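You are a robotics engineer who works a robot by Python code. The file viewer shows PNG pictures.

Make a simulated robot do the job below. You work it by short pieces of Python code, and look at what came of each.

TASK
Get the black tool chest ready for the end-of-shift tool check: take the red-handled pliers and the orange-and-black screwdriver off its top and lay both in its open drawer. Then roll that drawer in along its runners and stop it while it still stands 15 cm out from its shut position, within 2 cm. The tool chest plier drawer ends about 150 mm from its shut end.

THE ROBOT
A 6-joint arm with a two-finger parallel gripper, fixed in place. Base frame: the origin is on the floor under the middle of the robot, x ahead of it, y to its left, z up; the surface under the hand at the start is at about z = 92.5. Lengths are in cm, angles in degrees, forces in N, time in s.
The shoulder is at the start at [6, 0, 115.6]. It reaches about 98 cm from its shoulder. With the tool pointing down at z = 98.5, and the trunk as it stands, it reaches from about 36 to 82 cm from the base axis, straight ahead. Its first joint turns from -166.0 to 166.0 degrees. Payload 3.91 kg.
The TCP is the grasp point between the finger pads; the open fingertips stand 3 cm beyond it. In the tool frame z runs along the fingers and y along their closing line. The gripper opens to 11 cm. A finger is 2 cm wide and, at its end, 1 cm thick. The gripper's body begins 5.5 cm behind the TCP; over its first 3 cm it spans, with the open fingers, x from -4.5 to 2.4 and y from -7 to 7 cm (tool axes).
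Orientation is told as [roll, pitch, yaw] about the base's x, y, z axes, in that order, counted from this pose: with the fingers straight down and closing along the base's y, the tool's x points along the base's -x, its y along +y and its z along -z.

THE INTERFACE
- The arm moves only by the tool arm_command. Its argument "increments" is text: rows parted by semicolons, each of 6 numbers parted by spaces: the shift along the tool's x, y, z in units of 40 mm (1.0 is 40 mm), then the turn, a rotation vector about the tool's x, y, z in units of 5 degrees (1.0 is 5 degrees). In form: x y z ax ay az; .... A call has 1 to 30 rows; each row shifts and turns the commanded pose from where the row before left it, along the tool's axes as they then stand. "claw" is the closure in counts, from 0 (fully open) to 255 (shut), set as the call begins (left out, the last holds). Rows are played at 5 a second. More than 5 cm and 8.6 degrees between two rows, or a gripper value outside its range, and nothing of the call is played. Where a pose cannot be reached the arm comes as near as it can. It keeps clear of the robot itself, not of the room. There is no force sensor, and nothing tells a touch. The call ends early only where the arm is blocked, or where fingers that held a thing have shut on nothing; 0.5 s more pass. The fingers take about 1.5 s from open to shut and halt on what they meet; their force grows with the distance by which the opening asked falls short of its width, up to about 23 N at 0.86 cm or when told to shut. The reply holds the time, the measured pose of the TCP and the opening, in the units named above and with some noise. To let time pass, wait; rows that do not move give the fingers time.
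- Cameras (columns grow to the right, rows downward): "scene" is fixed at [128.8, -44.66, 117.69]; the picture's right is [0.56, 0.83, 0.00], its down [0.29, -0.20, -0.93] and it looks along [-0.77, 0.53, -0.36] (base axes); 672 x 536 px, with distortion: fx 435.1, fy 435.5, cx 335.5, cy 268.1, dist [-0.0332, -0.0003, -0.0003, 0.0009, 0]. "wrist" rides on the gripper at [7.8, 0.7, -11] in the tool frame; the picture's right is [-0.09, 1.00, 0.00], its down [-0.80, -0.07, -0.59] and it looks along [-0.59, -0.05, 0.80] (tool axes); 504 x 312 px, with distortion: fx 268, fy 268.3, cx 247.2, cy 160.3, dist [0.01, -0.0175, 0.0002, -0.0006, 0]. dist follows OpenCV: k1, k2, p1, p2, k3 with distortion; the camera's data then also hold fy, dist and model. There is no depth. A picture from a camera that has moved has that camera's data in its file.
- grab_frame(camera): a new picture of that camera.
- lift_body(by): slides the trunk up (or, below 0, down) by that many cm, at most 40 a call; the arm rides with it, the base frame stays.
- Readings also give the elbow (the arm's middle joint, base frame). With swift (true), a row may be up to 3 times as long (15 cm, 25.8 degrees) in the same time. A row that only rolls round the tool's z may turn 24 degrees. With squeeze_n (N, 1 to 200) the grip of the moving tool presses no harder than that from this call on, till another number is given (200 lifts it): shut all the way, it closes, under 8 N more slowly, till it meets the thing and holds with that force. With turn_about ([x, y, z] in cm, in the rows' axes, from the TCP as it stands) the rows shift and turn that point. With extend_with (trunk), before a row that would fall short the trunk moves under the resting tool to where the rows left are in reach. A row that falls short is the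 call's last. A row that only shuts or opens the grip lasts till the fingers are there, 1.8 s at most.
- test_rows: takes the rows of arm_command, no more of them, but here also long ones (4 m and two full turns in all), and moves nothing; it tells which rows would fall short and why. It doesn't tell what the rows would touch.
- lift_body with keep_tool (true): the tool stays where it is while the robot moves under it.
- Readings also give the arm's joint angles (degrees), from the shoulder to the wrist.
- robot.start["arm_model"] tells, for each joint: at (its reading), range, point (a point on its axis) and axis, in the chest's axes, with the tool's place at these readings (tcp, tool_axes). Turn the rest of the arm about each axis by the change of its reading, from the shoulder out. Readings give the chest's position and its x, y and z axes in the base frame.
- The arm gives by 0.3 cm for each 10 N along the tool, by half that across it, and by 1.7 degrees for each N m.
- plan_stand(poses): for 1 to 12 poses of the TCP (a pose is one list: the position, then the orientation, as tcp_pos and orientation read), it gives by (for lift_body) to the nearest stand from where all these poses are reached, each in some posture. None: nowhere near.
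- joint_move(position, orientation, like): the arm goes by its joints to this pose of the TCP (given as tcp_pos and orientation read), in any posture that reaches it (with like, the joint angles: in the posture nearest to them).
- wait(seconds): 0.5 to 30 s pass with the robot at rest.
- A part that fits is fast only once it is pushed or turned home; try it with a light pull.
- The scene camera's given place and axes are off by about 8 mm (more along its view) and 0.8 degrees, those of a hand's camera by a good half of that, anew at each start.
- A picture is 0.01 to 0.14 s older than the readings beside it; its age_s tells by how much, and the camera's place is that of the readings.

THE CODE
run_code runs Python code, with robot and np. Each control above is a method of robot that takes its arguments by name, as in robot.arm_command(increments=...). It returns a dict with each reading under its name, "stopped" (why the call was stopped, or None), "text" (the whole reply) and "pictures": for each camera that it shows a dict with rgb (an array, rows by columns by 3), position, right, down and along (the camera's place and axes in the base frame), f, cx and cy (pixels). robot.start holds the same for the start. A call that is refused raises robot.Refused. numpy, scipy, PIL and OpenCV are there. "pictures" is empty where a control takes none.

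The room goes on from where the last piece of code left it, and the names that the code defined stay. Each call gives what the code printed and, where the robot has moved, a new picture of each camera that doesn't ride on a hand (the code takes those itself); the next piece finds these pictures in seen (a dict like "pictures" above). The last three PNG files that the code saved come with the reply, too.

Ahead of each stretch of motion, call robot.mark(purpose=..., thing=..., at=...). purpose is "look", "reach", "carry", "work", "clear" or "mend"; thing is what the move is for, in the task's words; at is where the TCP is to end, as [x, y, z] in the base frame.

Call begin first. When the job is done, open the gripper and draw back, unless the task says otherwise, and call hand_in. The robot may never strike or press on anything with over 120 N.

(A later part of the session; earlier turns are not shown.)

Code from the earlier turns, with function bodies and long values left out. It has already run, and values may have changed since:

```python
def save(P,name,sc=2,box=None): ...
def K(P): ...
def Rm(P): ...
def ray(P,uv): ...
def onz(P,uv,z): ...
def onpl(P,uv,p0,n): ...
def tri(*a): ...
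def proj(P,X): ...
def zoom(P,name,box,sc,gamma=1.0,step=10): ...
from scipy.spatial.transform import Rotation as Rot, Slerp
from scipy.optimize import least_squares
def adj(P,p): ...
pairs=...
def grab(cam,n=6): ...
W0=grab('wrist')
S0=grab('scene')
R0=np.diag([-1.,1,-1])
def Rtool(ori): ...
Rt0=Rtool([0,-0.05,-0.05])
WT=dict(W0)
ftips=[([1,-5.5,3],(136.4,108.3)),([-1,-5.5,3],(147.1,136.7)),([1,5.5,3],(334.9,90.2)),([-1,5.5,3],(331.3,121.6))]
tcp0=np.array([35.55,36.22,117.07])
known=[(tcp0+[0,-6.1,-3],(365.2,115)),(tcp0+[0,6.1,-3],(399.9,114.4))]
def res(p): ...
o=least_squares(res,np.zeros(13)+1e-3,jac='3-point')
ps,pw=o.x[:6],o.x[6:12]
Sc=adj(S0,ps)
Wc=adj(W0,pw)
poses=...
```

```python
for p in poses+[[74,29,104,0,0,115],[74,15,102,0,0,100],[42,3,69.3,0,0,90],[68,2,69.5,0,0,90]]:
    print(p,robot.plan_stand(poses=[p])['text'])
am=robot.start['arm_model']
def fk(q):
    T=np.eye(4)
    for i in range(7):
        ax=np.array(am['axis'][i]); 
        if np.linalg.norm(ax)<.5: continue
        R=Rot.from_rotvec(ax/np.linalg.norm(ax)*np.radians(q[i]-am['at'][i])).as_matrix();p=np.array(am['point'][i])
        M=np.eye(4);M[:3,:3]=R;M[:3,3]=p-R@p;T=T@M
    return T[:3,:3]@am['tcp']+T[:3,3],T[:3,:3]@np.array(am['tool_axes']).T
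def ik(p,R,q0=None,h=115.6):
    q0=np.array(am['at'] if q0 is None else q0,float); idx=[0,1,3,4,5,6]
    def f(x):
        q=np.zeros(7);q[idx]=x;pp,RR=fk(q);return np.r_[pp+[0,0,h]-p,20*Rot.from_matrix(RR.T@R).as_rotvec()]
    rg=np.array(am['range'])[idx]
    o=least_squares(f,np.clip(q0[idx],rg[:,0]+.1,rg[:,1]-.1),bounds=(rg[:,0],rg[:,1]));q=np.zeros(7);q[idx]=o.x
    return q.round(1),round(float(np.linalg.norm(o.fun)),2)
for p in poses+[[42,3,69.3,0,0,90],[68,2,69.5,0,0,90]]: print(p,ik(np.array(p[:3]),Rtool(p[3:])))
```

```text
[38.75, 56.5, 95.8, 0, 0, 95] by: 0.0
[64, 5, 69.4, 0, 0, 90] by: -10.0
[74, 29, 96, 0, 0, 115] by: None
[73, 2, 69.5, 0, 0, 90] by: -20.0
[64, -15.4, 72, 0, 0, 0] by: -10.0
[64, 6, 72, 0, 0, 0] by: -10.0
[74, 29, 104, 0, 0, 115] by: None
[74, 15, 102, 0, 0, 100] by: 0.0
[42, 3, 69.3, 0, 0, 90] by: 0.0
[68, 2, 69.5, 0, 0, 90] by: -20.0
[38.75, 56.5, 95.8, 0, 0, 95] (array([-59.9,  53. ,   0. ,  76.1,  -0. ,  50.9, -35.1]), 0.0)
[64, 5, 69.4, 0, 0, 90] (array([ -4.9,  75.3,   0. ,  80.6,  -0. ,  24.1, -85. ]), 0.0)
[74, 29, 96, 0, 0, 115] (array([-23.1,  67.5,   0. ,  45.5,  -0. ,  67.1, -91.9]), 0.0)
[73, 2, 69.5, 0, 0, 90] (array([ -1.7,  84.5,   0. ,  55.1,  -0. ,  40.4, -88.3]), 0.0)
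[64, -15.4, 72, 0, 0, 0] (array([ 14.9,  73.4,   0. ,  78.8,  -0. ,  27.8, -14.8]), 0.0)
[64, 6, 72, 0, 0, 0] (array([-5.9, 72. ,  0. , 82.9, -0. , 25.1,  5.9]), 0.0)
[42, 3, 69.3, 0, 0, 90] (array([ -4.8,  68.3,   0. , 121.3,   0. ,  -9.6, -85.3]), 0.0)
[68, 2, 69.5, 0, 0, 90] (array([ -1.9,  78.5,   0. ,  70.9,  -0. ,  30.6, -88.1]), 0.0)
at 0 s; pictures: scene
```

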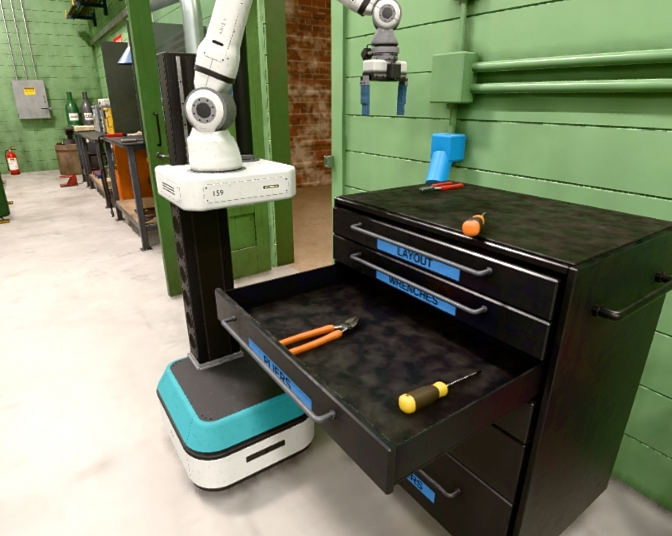

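```python
from scipy.interpolate import CubicSpline, PchipInterpolator
cur={'p':tcp0.copy(),'R':Rtool([0,0,0])}
def rows_from(poses,p=None,R=None):
    p=cur['p'] if p is None else p; R=cur['R'] if R is None else R; out=[]
    for q,Q in poses:
        d=R.T@(q-p)/4; a=np.degrees(Rot.from_matrix(R.T@Q).as_rotvec())/5
        out.append(np.r_[d,a]);p,R=q,Q
    return np.array(out)
def txt(rows): return '; '.join(' '.join('%.4f'%v for v in r) for r in rows)
def P6(p): return np.array(p[:3],float),Rtool(p[3:])
seq=[[38.75,56.5,104,0,0,95],[38.75,56.5,95.8,0,0,95],[38.75,56.5,103,0,0,95],[42,5,100,0,0,90],[42,3,69.3,0,0,90],[50,5,100,0,0,90],[74.3,28.5,103,0,0,115],[74.3,28.5,96,0,0,115],[74.3,28.5,101,0,0,115],[70,0,98,0,0,90],[69,0,69.5,0,0,90],[69,0,82,0,0,90],[62,-15.4,82,0,0,0],[62,-15.4,72,0,0,0],[62,6,72,0,0,0]]
print(robot.test_rows(increments=txt(rows_from([P6(p) for p in seq])))['text'])
```

```text
every row is in reach
at 0 s; pictures: scene
```

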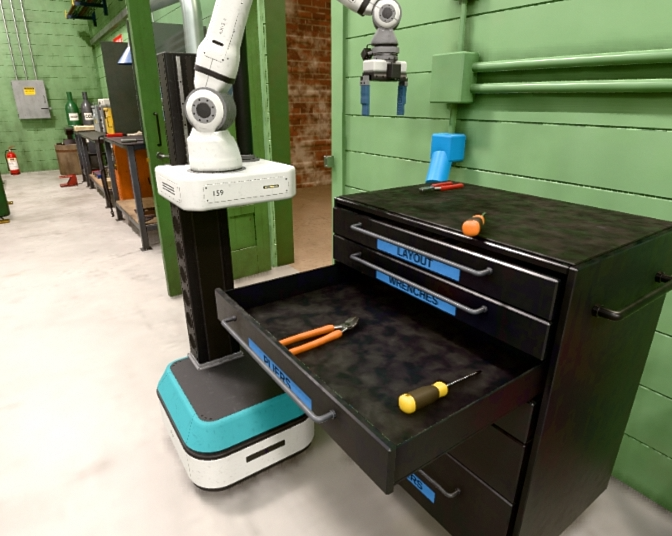

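```python
def plan(wps,v=4.0,w=7.5,rad=6,acc=3,dec=4):
    pts=[(cur['p'],cur['R'])]+[P6(p) for p in wps]
    # euler-space polyline with rounded corners
    e0=Rot.from_matrix(cur['R']@R0.T).as_euler('xyz',degrees=True)
    V=[np.r_[cur['p'],e0]]+[np.array(p,float) for p in wps]
    D=[V[0]]
    def line(a,b): return list(np.linspace(a,b,60)[1:])
    for i in range(1,len(V)-1):
        l0=np.linalg.norm((V[i]-V[i-1])[:3]);l1=np.linalg.norm((V[i+1]-V[i])[:3])
        r=rad[i-1] if hasattr(rad,'__len__') else rad
        f0=min(r/max(l0,1e-6),0.5 if i>1 else 0.75);f1=min(r/max(l1,1e-6),0.5 if i<len(V)-2 else 0.75)
        a=V[i]+(V[i-1]-V[i])*f0;b=V[i]+(V[i+1]-V[i])*f1
        D+=line(D[-1],a); D+=[(1-t)**2*a+2*t*(1-t)*V[i]+t*t*b for t in np.linspace(0,1,40)[1:]]
    D+=line(D[-1],V[-1]);D=np.array(D)
    rr=Rot.from_euler('xyz',D[:,3:],degrees=True)
    c=np.maximum(np.linalg.norm(np.diff(D[:,:3],axis=0),axis=1)/v,np.degrees((rr[:-1].inv()*rr[1:]).magnitude())/w)
    s=np.r_[0,np.cumsum(c+1e-9)]
    n=1
    while True:
        k=np.arange(n); sp=np.minimum(1,np.minimum((k+1)/acc,(n-k)/dec))
        if sp.sum()>=s[-1]: break
        n+=1
    u=np.cumsum(sp)/sp.sum()*s[-1]
    return np.array([np.interp(u,s,D[:,j]) for j in range(6)]).T
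last={}
def show(r):
    print({k:r.get(k) for k in('time_s','tcp_pos','orientation','finger_gap','joint angles','chest position','stopped')})
def play(path,**kw):
    global last
    assert len(path)<=30,len(path)
    ps_=[P6(p) for p in path]
    r=robot.arm_command(increments=txt(rows_from(ps_)),**kw); last=r
    cur['p'],cur['R']=ps_[-1]; print(len(path),'rows; aim',np.round(path[-1],2)); show(r)
    if r['stopped']: print(r['text'])
    return r
def go(wps,claw=None,squeeze_n=None,**kw):
    k={}
    if claw is not None:k['claw']=claw
    if squeeze_n is not None:k['squeeze_n']=squeeze_n
    return play(plan(wps,**kw),**k)
def gap2claw(g): return int(round(255*(1-g/11)))
def wrist():
    return robot.grab_frame(camera='wrist')['pictures']['wrist']
def scene():
    return robot.grab_frame(camera='scene')['pictures']['scene']
robot.mark(purpose='reach',thing='red-handled pliers',at=[38.75,56.5,95.8])
r=go([[38.75,56.5,107,0,0,95],[38.75,56.5,101.5,0,0,95]],claw=gap2claw(7.5),rad=6)
W1=wrist();S1=scene();r1=r
save(W1,'a.png',2.5); zoom(S1,'b.png',(390,90,510,210),9,0.8)
```

```text
16 rows; aim [ 38.75  56.5  101.5    0.     0.    95.  ]
{'time_s': 3.8, 'tcp_pos': [38.71, 56.3, 101.61], 'orientation': [-0.1, 0.0, 95.1], 'finger_gap': 7.49, 'joint angles': [-59.9, 47.8, 0.0, 76.1, -0.1, 56.0, -35.1], 'chest position': [-0.0, -0.01, 115.47], 'stopped': None}
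at 4 s; pictures: scene, a.png, b.png
```

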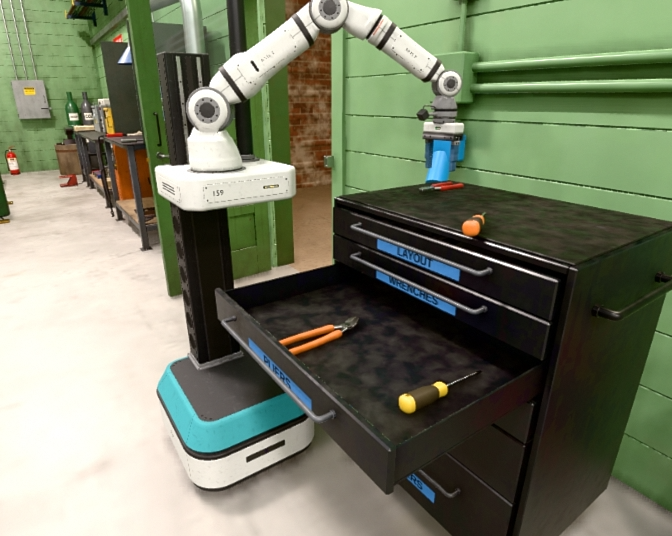

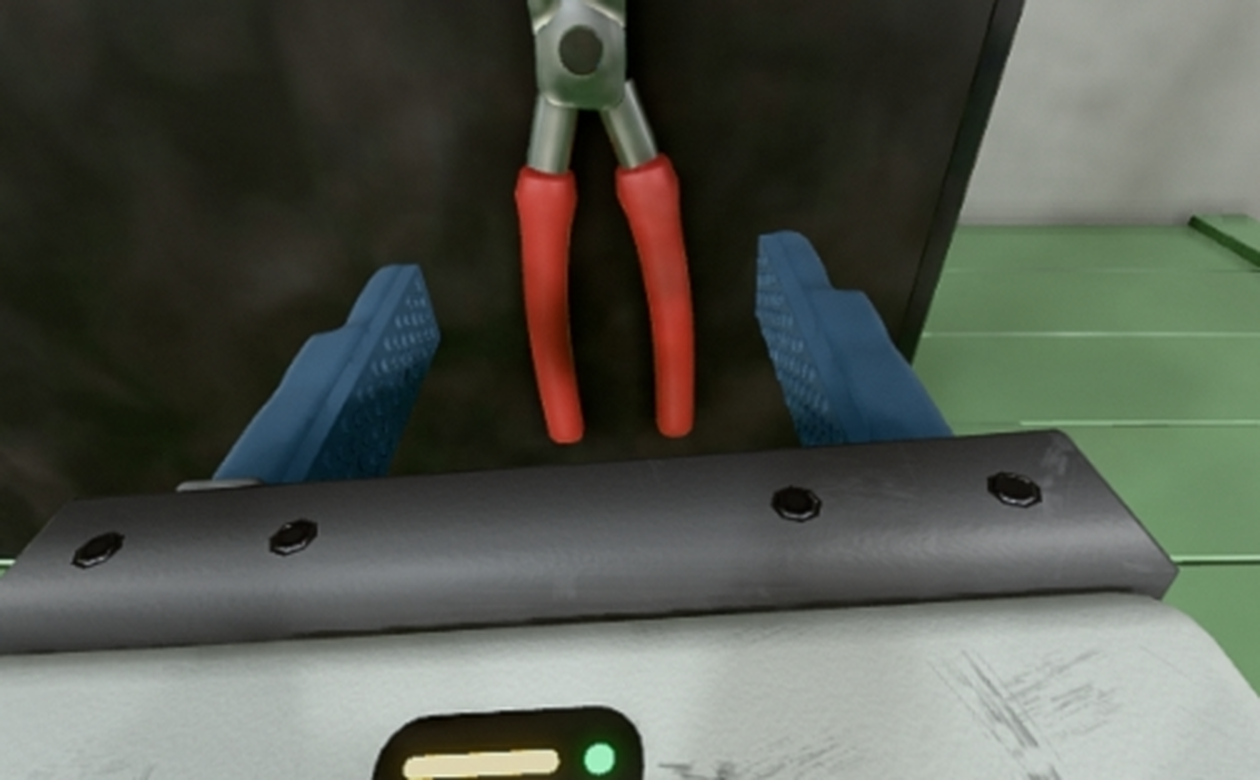

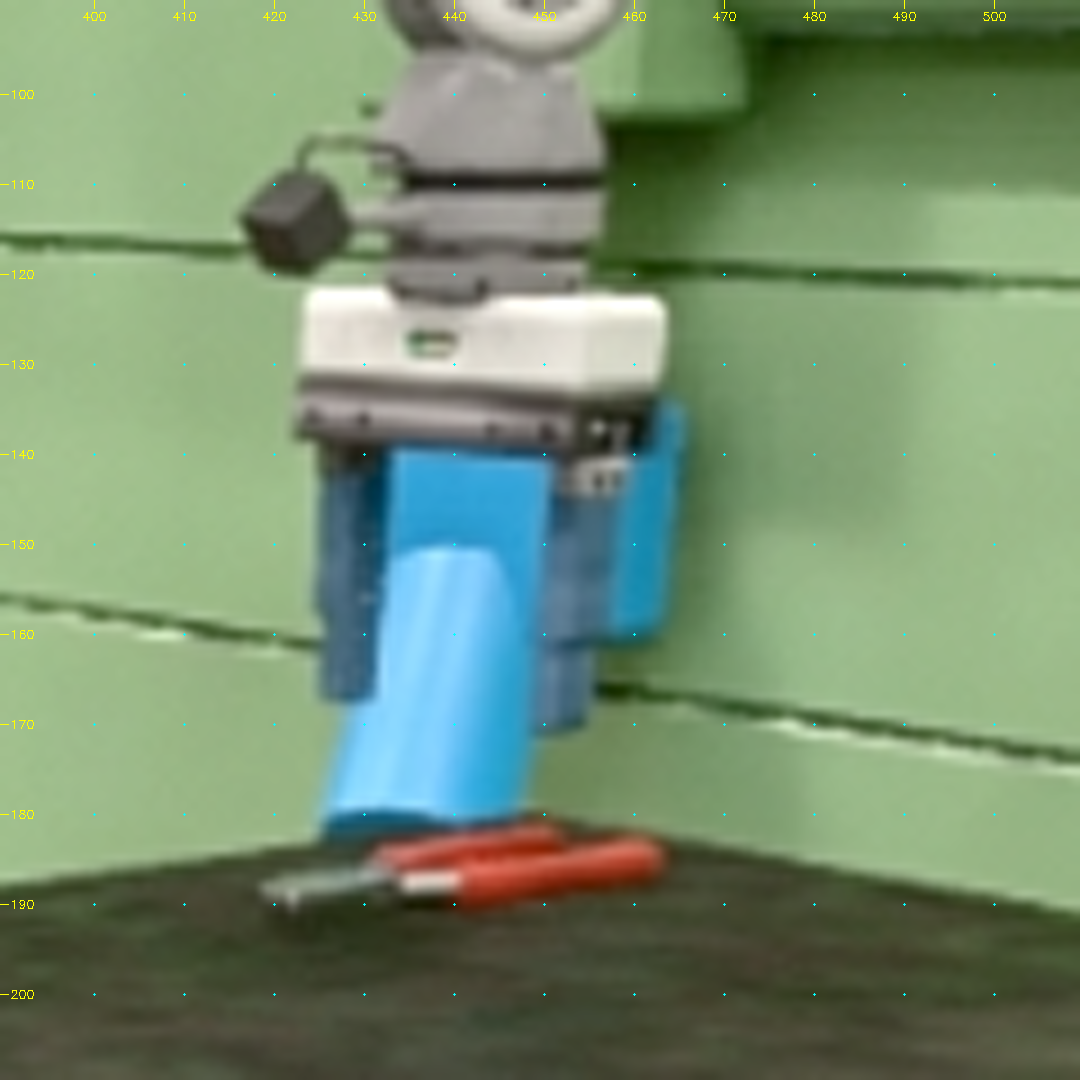

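```python
W1c=adj(W1,pw)
print(W1['position'])
for n,a,b in [('piv',(372.5,52.5),(231.8,19.8)),('h1',(488,15),(270,174)),('h2',(477.3,49.5),(226.5,176.3)),('s1',(398.5,36),(255,65.5)),('s2',(395,58),(219,68.5)),('corner',(379.5,40),(252.5,32))]:
    print(n,tri((Wc,a),(W1c,b)))
for uv in [(206,77),(207.5,90),(208,100),(209,120),(271,73),(272,86),(274,100),(276.5,120)]: print(uv,onz(W1c,uv,93.2).round(2))
Rr=cur['R'];print(proj(Sc,[np.array(r1['tcp_pos'])+Rr@[0,s*4.3,3] for s in(1,-1)]))
zoom(W1,'a.png',(180,0,310,190),6,0.7)
```

```text
[ 38.73  48.38 112.51]
piv (array([39.05, 52.06, 93.81]), [0.02, 0.02])
h1 (array([36.04, 65.1 , 93.2 ]), [0.05, 0.05])
h2 (array([40.18, 65.87, 92.58]), [0.04, 0.04])
s1 (array([37.55, 55.05, 93.27]), [0.03, 0.03])
s2 (array([40.1 , 55.19, 93.4 ]), [0.01, 0.01])
corner (array([37.76, 52.83, 93.38]), [0.0, 0.0])
(206, 77) [41.11 55.86 93.2 ]
(207.5, 90) [41.1  56.84 93.2 ]
(208, 100) [41.13 57.64 93.2 ]
(209, 120) [41.21 59.36 93.2 ]
(271, 73) [36.41 55.59 93.2 ]
(272, 86) [36.28 56.55 93.2 ]
(274, 100) [36.07 57.66 93.2 ]
(276.5, 120) [35.78 59.38 93.2 ]
[[427.80394271 166.93354238]
 [451.13499131 170.18177248]]
at 4 s; pictures: a.png
```

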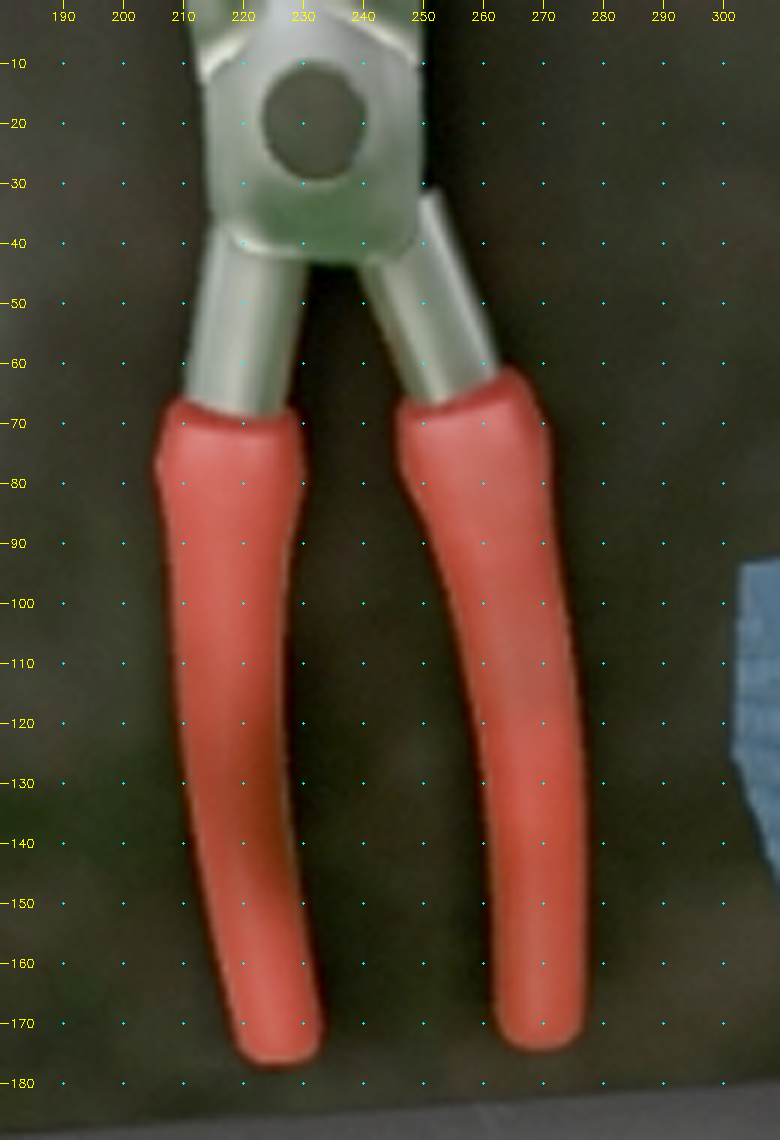

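```python
robot.mark(purpose='reach',thing='red-handled pliers',at=[38.75,56.25,95.75])
go([[38.75,56.25,95.72,0,0,95]],v=2.2,acc=2,dec=3)
def here(): return np.r_[cur['p'],Rot.from_matrix(cur['R']@R0.T).as_euler('xyz',degrees=True)]
r=play([here()],claw=255)
W2=wrist();S2=scene()
save(W2,'a.png',2.5); zoom(S2,'b.png',(390,110,510,210),9,0.8)
```

```text
5 rows; aim [38.75 56.25 95.72  0.    0.   95.  ]
{'time_s': 5.3, 'tcp_pos': [38.72, 56.05, 95.55], 'orientation': [-0.2, -0.1, 95.1], 'finger_gap': 7.49, 'joint angles': [-59.8, 52.6, 0.0, 77.2, -0.1, 50.1, -35.1], 'chest position': [-0.01, -0.02, 115.47], 'stopped': None}
1 rows; aim [38.75 56.25 95.72  0.    0.   95.  ]
{'time_s': 6.5, 'tcp_pos': [38.74, 56.08, 95.56], 'orientation': [-0.1, 0.0, 95.1], 'finger_gap': 4.83, 'joint angles': [-59.8, 52.7, 0.0, 77.0, -0.1, 50.2, -35.1], 'chest position': [-0.01, -0.01, 115.47], 'stopped': None}
at 7 s; pictures: scene, a.png, b.png
```

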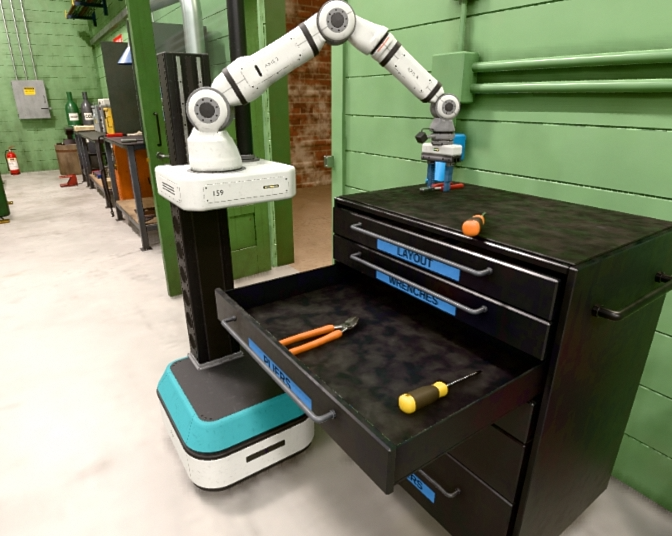

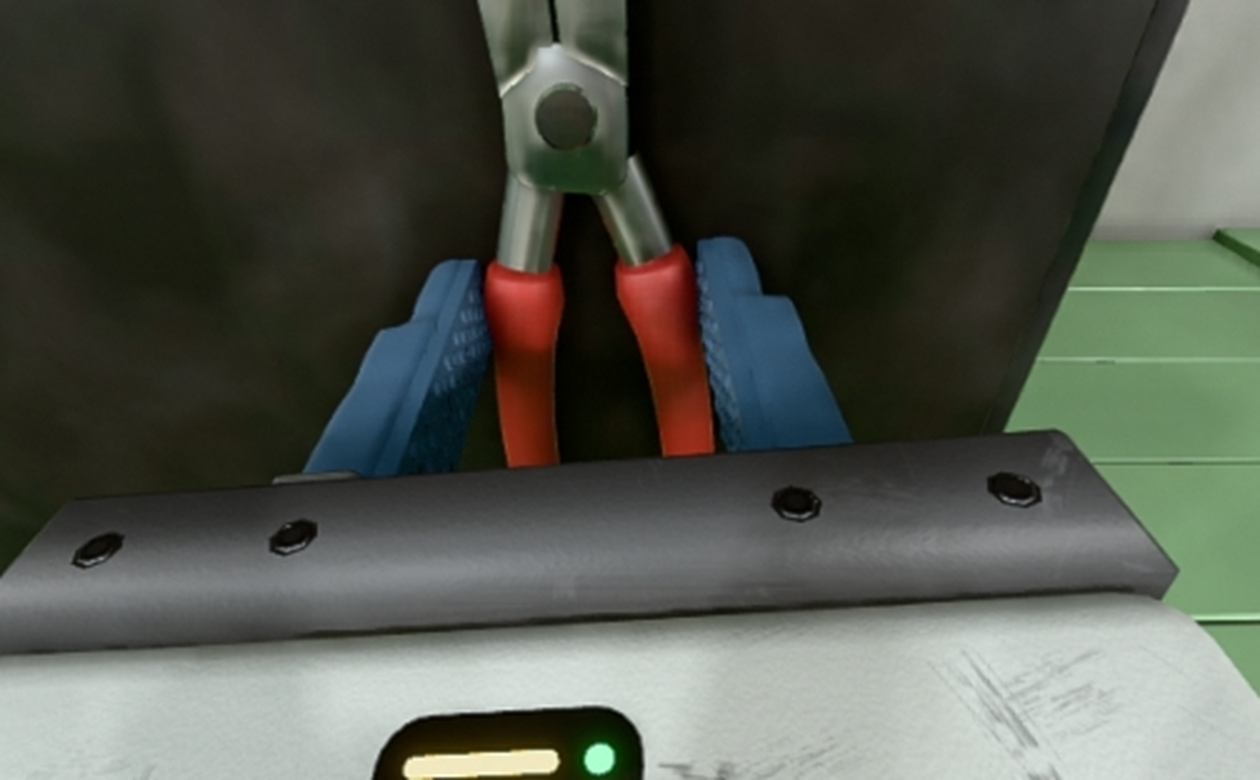

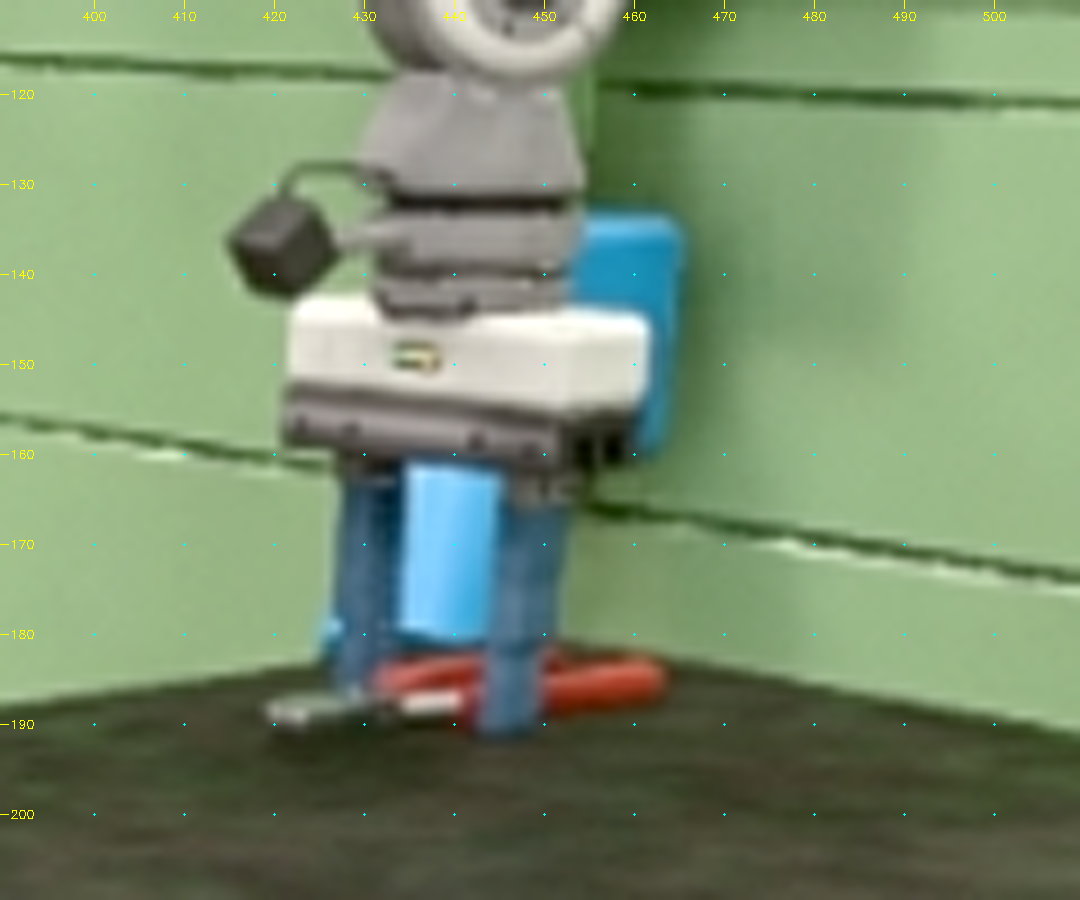

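```python
robot.mark(purpose='carry',thing='red-handled pliers',at=[42,4,69.3])
r=go([[38.75,56.25,103,0,0,95],[42,4,103,0,0,90],[42,4,75,0,0,90]],rad=[5,11],v=4,acc=4,dec=4)
W3=wrist();S3=scene();r3=r
save(W3,'a.png',2.5); zoom(S3,'b.png',(220,200,380,360),7,0.6)
```

```text
24 rows; aim [42.  4. 75.  0.  0. 90.]
{'time_s': 11.9, 'tcp_pos': [42.11, 4.01, 75.03], 'orientation': [0.2, 0.2, 90.3], 'finger_gap': 4.83, 'joint angles': [-6.4, 59.3, 0.0, 126.6, 2.2, -5.8, -86.0], 'chest position': [0.01, -0.02, 115.47], 'stopped': None}
at 12 s; pictures: scene, a.png, b.png
```

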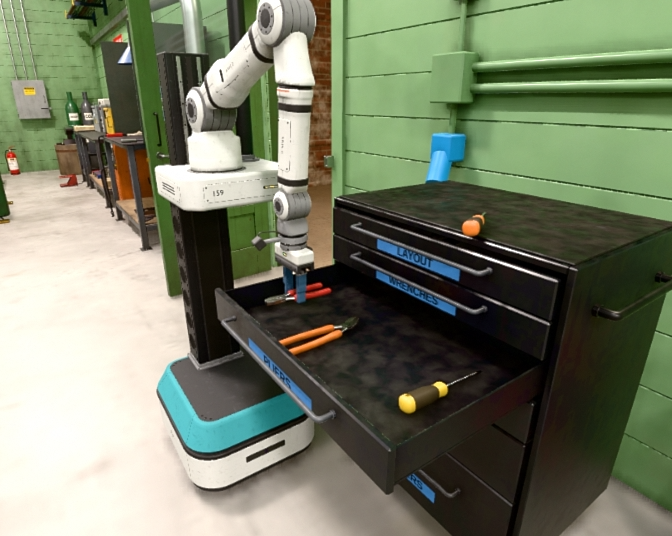

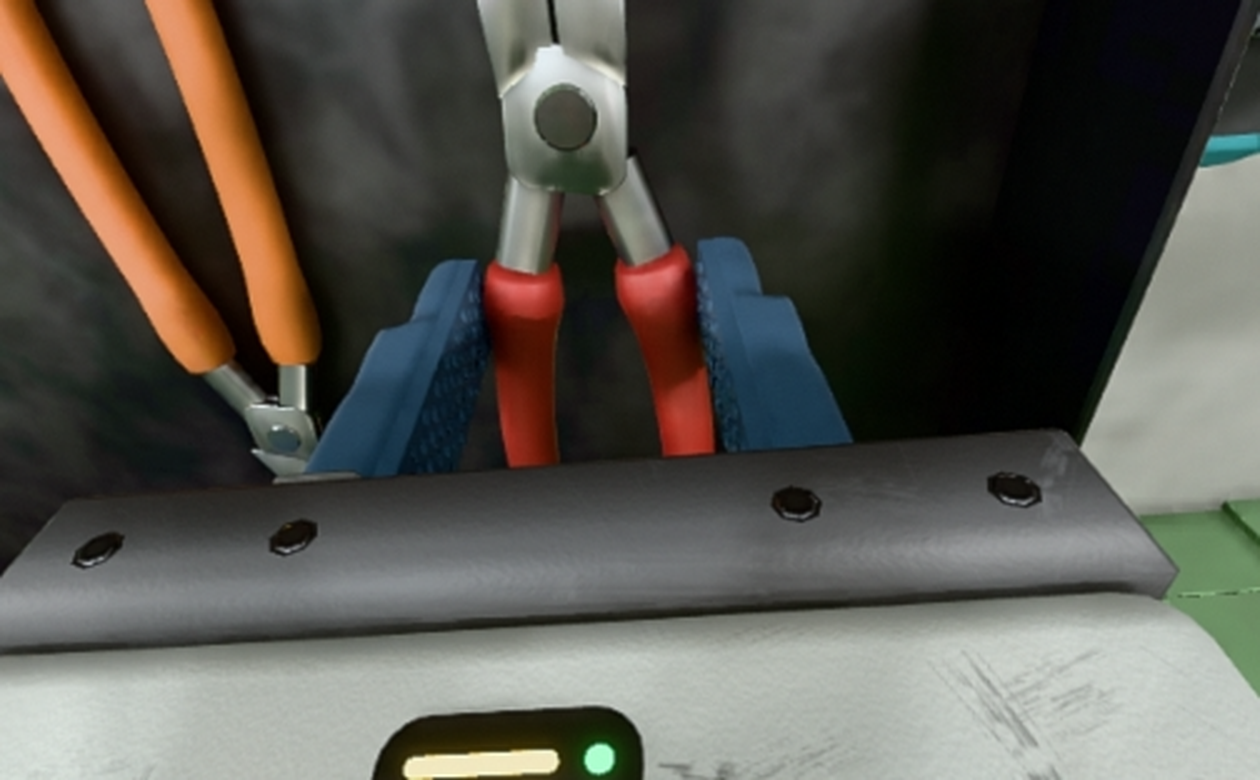

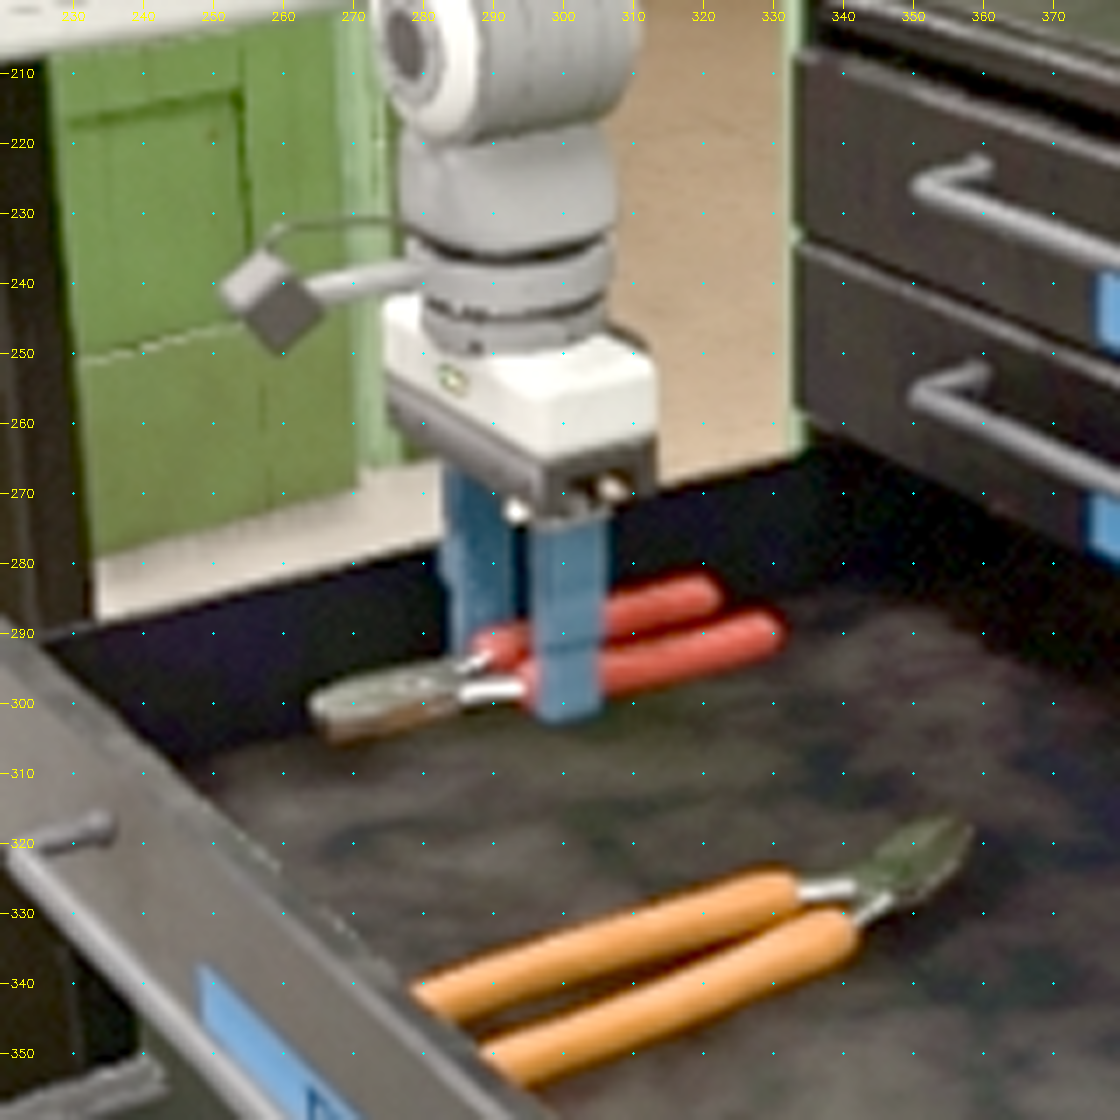

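```python
W3c=adj(W3,pw)
print(tri((Sc,(333.3,326.7)),(W3c,(117,145))),tri((Sc,(333.3,326.7)),(W3c,(117,145)),(Wc,(133.2,96.8))))
print(tri((Sc,(341.3,332)),(W3c,(86.5,146))))
print(tri((Wc,(133.2,96.8)),(W3c,(117,145))))
print(proj(Sc,[np.array(r3['tcp_pos'])+cur['R']@[a,-3.42,3] for a in(1,-1)]))
for z in (73,73.5,74): print([onz(W3c,uv,z).round(2) for uv in [(495,10),(433,170)]],[onz(Sc,uv,z).round(2) for uv in [(233,288.3),(333,264)]])
print([onpl(Sc,uv,[31.5,0,0],[1,0,0]).round(2) for uv in [(248,308),(338,284)]])
zoom(W3,'a.png',(280,0,504,190),5,0.4,20)
zoom(W3,'b.png',(40,100,160,200),9,0.7,10)
```

```text
(array([52.8 ,  8.21, 66.86]), [0.21, 0.21]) (array([52.65,  8.12, 66.9 ]), [0.2, 0.29, 0.24])
(array([55.69,  8.39, 66.59]), [0.08, 0.08])
(array([52.43,  8.14, 67.35]), [0.15, 0.15])
[[299.22966759 301.32135342]
 [306.27972547 299.3116365 ]]
[array([30.22, -0.6 , 73.  ]), array([30.14,  8.33, 73.  ])] [array([31.01, -7.93, 73.  ]), array([31.09, 22.93, 73.  ])]
[array([30.63, -0.69, 73.5 ]), array([30.55,  7.89, 73.5 ])] [array([32.11, -8.34, 73.5 ]), array([32.19, 22.17, 73.5 ])]
[array([31.04, -0.79, 74.  ]), array([30.96,  7.45, 74.  ])] [array([33.22, -8.75, 74.  ]), array([33.3 , 21.41, 74.  ])]
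[array([31.5 , -4.53, 66.68]), array([31.5 , 24.43, 66.44])]
at 12 s; pictures: a.png, b.png
```

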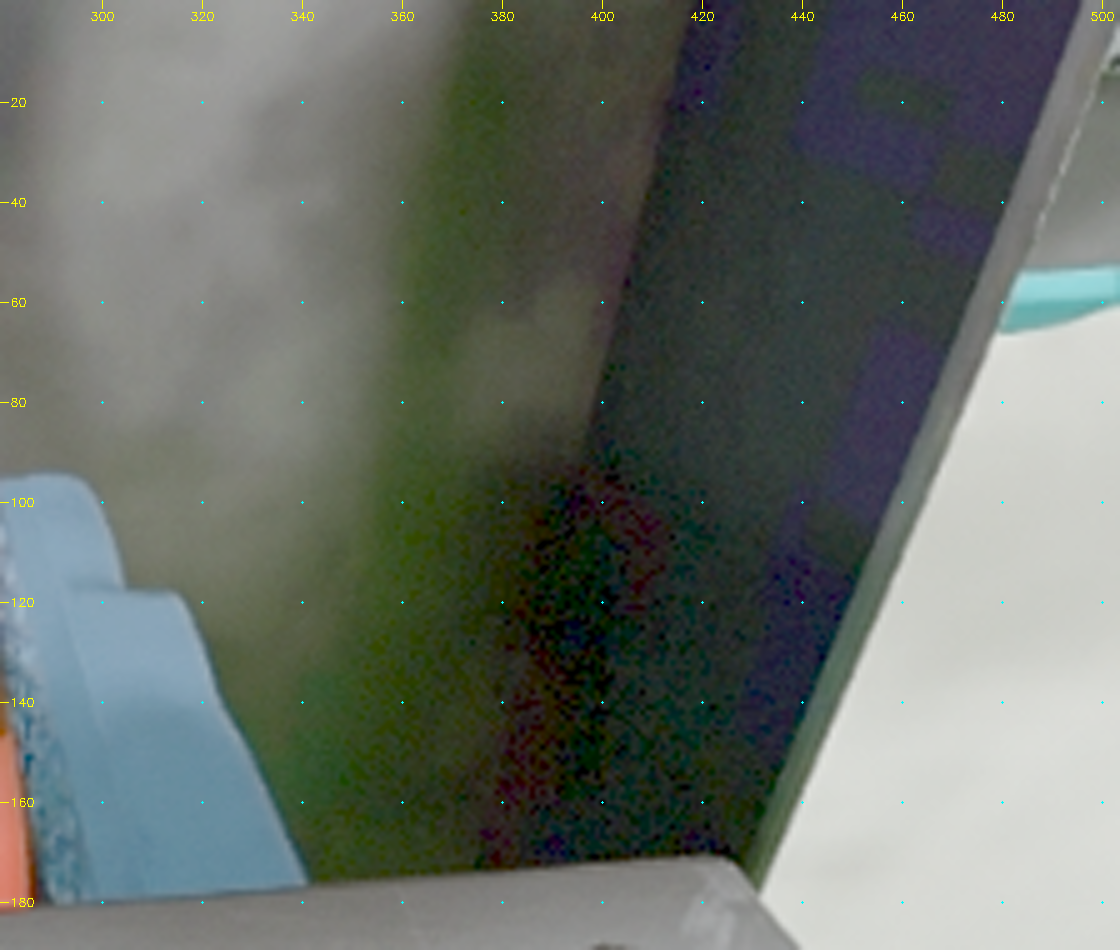

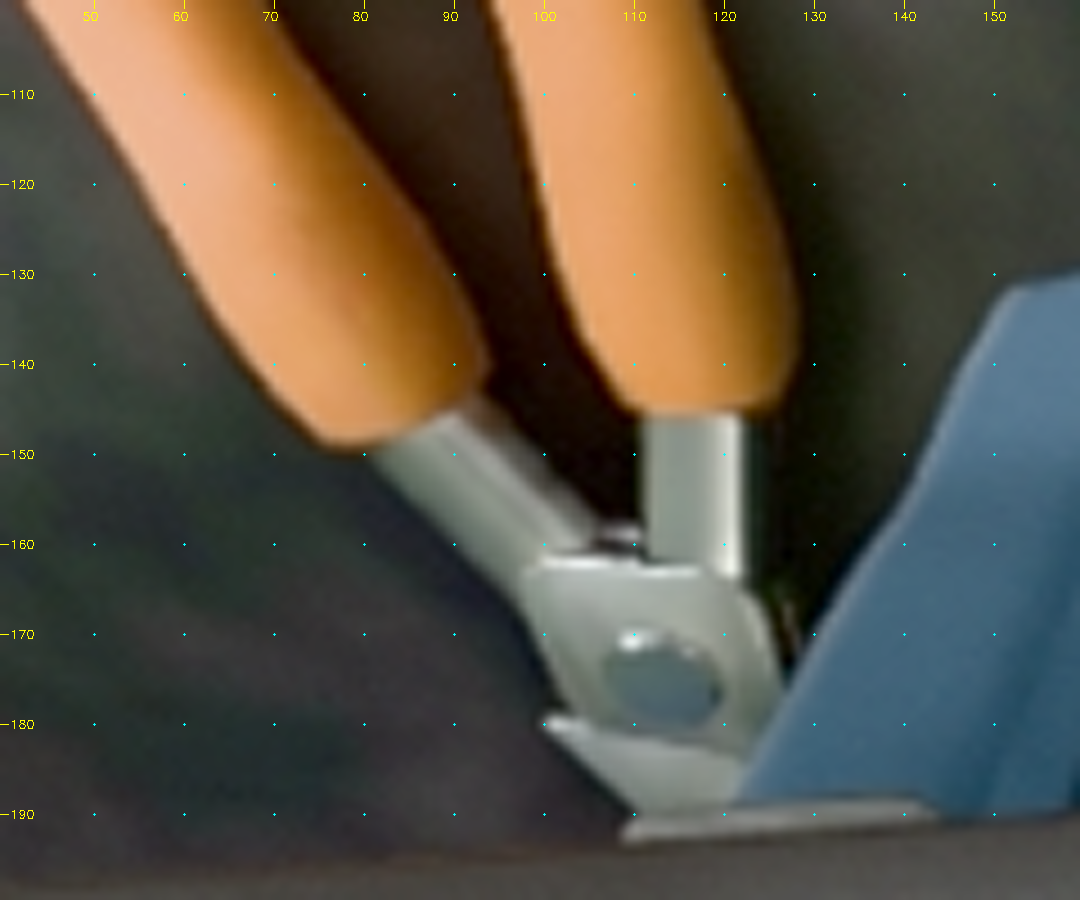

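```python
def tp(r,v): return np.array(r['tcp_pos'])+Rtool(r['orientation'])@np.array(v,float)
known=[(tcp0+[0,-6.1,-3],(365.2,115)),(tcp0+[0,6.1,-3],(399.9,114.4)),
 (tp(r1,[0,4.25,3]),(428.2,167.2)),(tp(r1,[0,-4.25,3]),(451.6,170.6)),
 (tp(r3,[1,-3.42,3]),(297.8,303)),(tp(r3,[-1,-3.42,3]),(305,301.2))]
views={'S':S0,'W0':W0,'W1':W1,'W2':W2,'W3':W3}
ties=[{'S':a,'W0':b} for a,b in pairs if a!=(333,326.5)]
ties+=[{'W0':(372.5,52.5),'W1':(231.8,19.8)},{'W0':(379.5,40),'W1':(252,31)},{'W0':(398.5,36),'W1':(255,65.5)},{'W0':(395,58),'W1':(219,68.5),'S':(440.5,187)},
 {'S':(333.3,326.2),'W3':(116.5,145.5),'W0':(133.2,96.8)},{'S':(341.3,331.2),'W3':(86.5,146.5)}]
def cams(p): return {k:adj(v,p[:6] if k[0]=='S' else p[6:12]) for k,v in views.items()}
def bundle():
    global ps,pw,Sc
    C=cams(np.r_[ps,pw]);X0=np.array([tri(*[(C[k],uv) for k,uv in t.items()])[0] for t in ties])
    def res(p):
        C=cams(p);Q=C['S'];Wt=adj(WT,p[6:12]); r=list(p[:3]/0.7)+list(p[3:6]/0.7)+list(p[6:9]/0.4)+list(p[9:12]/0.4)
        for X,uv in known: r+=list((proj(Q,X)[0]-uv)/0.5)
        for X,uv in ftips: r+=list((proj(Wt,X)[0]-uv)/1.0)
        r+=list((proj(Q,[6+0.7746*(7+p[12]),-0.6324*(7+p[12]),115.55])[0]-(203.1,109.8))/0.5)+[p[12]/1.5]
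        for t,X in zip(ties,p[13:].reshape(-1,3)):
            for k,uv in t.items(): r+=list((proj(C[k],X)[0]-uv)/(0.7 if k[0]=='S' else 1.3))
        return r
    o=least_squares(res,np.r_[ps,pw,0.01,X0.ravel()]);print(o.x[:13].round(2),np.round(o.fun,1))
    ps,pw=o.x[:6],o.x[6:12];Sc=adj(S0,ps);print(o.x[13:].reshape(-1,3).round(2))
bundle()
W3c=adj(W3,pw);Wc=adj(W0,pw)
for z in (72.5,73,73.5): print([onz(W3c,uv,z).round(2) for uv in [(498,10),(433,175)]],[onz(Sc,uv,z).round(2) for uv in [(233,288.3),(333,264)]])
for z in (66,66.5,67): print([onz(W3c,uv,z).round(2) for uv in [(416.5,2),(397.5,82)]],[onz(Sc,uv,z).round(2) for uv in [(248,308),(338,284)]])
```

```text
[ 0.77 -0.04  0.94 -0.19  0.5   0.26  0.62  0.43  0.43 -0.49  0.1   0.14
 -1.08] [ 1.1 -0.1  1.3 -0.3  0.7  0.4  1.5  1.1  1.1 -1.2  0.2  0.3 -0.6  0.2
  0.3 -0.1  0.3  0.3 -0.  -0.1  0.8 -0.2  0.6 -0.7  0.2 -1.5  0.5  0.3
 -0.1 -0.2 -0.1  1.  -0.2 -0.2 -0.7  0.6 -0.2 -0.4 -0.4  0.1 -0.1 -0.
 -0.1  0.  -0.  -0.  -0.  -0.2 -0.   0.3  0.2  0.3  0.  -0.2 -0.1  0.3
  0.2 -0.5 -0.   0.  -0.  -0.  -0.  -0.1  0.1  0.   0.  -0.1  0.   0.
  0.   0.4  0.3 -0.4  0.3 -1.6  0.5 -0.3 -0.2  0.  -0.2  0.7  0.4 -0.9
  0.8 -0.1  0.8]
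[[ 39.37  48.12  93.66]
 [ 35.99  64.85  93.37]
 [ 40.18  65.35  93.15]
 [ 52.17  15.79  67.13]
 [ 42.24  21.28  87.47]
 [ 42.44 -15.03  70.94]
 [ 39.09  52.07  93.77]
 [ 37.81  52.8   93.37]
 [ 37.58  55.06  93.24]
 [ 40.15  55.22  93.47]
 [ 52.7    8.27  67.31]
 [ 55.53   8.47  67.  ]]
[array([29.7 , -0.52, 72.5 ]), array([29.57,  9.18, 72.5 ])] [array([29.33, -6.91, 72.5 ]), array([29.33, 24.28, 72.5 ])]
[array([30.11, -0.62, 73.  ]), array([29.99,  8.73, 73.  ])] [array([30.43, -7.32, 73.  ]), array([30.43, 23.52, 73.  ])]
[array([30.52, -0.72, 73.5 ]), array([30.41,  8.27, 73.5 ])] [array([31.53, -7.73, 73.5 ]), array([31.54, 22.77, 73.5 ])]
[array([30.  , -0.09, 66.  ]), array([29.93,  5.28, 66.  ])] [array([29.6 , -3.39, 66.  ]), array([29.98, 25.63, 66.  ])]
[array([30.27, -0.17, 66.5 ]), array([30.21,  5.07, 66.5 ])] [array([30.57, -3.78, 66.5 ]), array([30.94, 24.96, 66.5 ])]
[array([30.55, -0.24, 67.  ]), array([30.48,  4.86, 67.  ])] [array([31.53, -4.17, 67.  ]), array([31.9 , 24.28, 67.  ])]
at 12 s; pictures: none, as the robot has not moved
```

```python
robot.mark(purpose='carry',thing='red-handled pliers',at=[42,4,69.35])
go([[42,4,69.35,0,0,90]],v=2.0,acc=2,dec=4)
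W4=wrist()
robot.mark(purpose='clear',thing='red-handled pliers',at=[42,4,69.35])
r=play([here()],claw=gap2claw(7.0))
W5=wrist();S5=scene();r5=r
save(np.vstack([W4['rgb'],W5['rgb']]),'a.png',2); zoom(S5,'b.png',(220,220,380,380),7,0.6)
for n,uv in dict(sd0=(470.5,227.5),sd1=(477.5,220),sd2=(485,212)).items():
    print(n,[onz(Sc,uv,z).round(1) for z in (93.5,94,94.3)])
zoom(S5,'c.png',(450,200,500,250),20,0.7)
```

```text
5 rows; aim [42.    4.   69.35  0.    0.   90.  ]
{'time_s': 13.2, 'tcp_pos': [42.05, 3.88, 69.3], 'orientation': [-0.1, -0.1, 90.3], 'finger_gap': 4.83, 'joint angles': [-6.0, 68.2, 0.0, 121.2, -0.7, -9.5, -83.5], 'chest position': [0.01, -0.01, 115.47], 'stopped': None}
1 rows; aim [42.    4.   69.35  0.    0.   90.  ]
{'time_s': 13.9, 'tcp_pos': [42.07, 3.89, 69.26], 'orientation': [0.0, -0.1, 90.3], 'finger_gap': 6.99, 'joint angles': [-6.1, 68.2, 0.0, 121.2, -0.7, -9.5, -83.5], 'chest position': [0.01, -0.01, 115.47], 'stopped': None}
sd0 [array([74.2, 27.3, 93.5]), array([75.4, 25.8, 94. ]), array([76.1, 24.9, 94.3])]
sd1 [array([71.2, 33.4, 93.5]), array([72.4, 31.8, 94. ]), array([73.1, 30.8, 94.3])]
sd2 [array([67.5, 40.7, 93.5]), array([68.8, 39. , 94. ]), array([69.6, 37.9, 94.3])]
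at 14 s; pictures: scene, a.png, b.png, c.png
```

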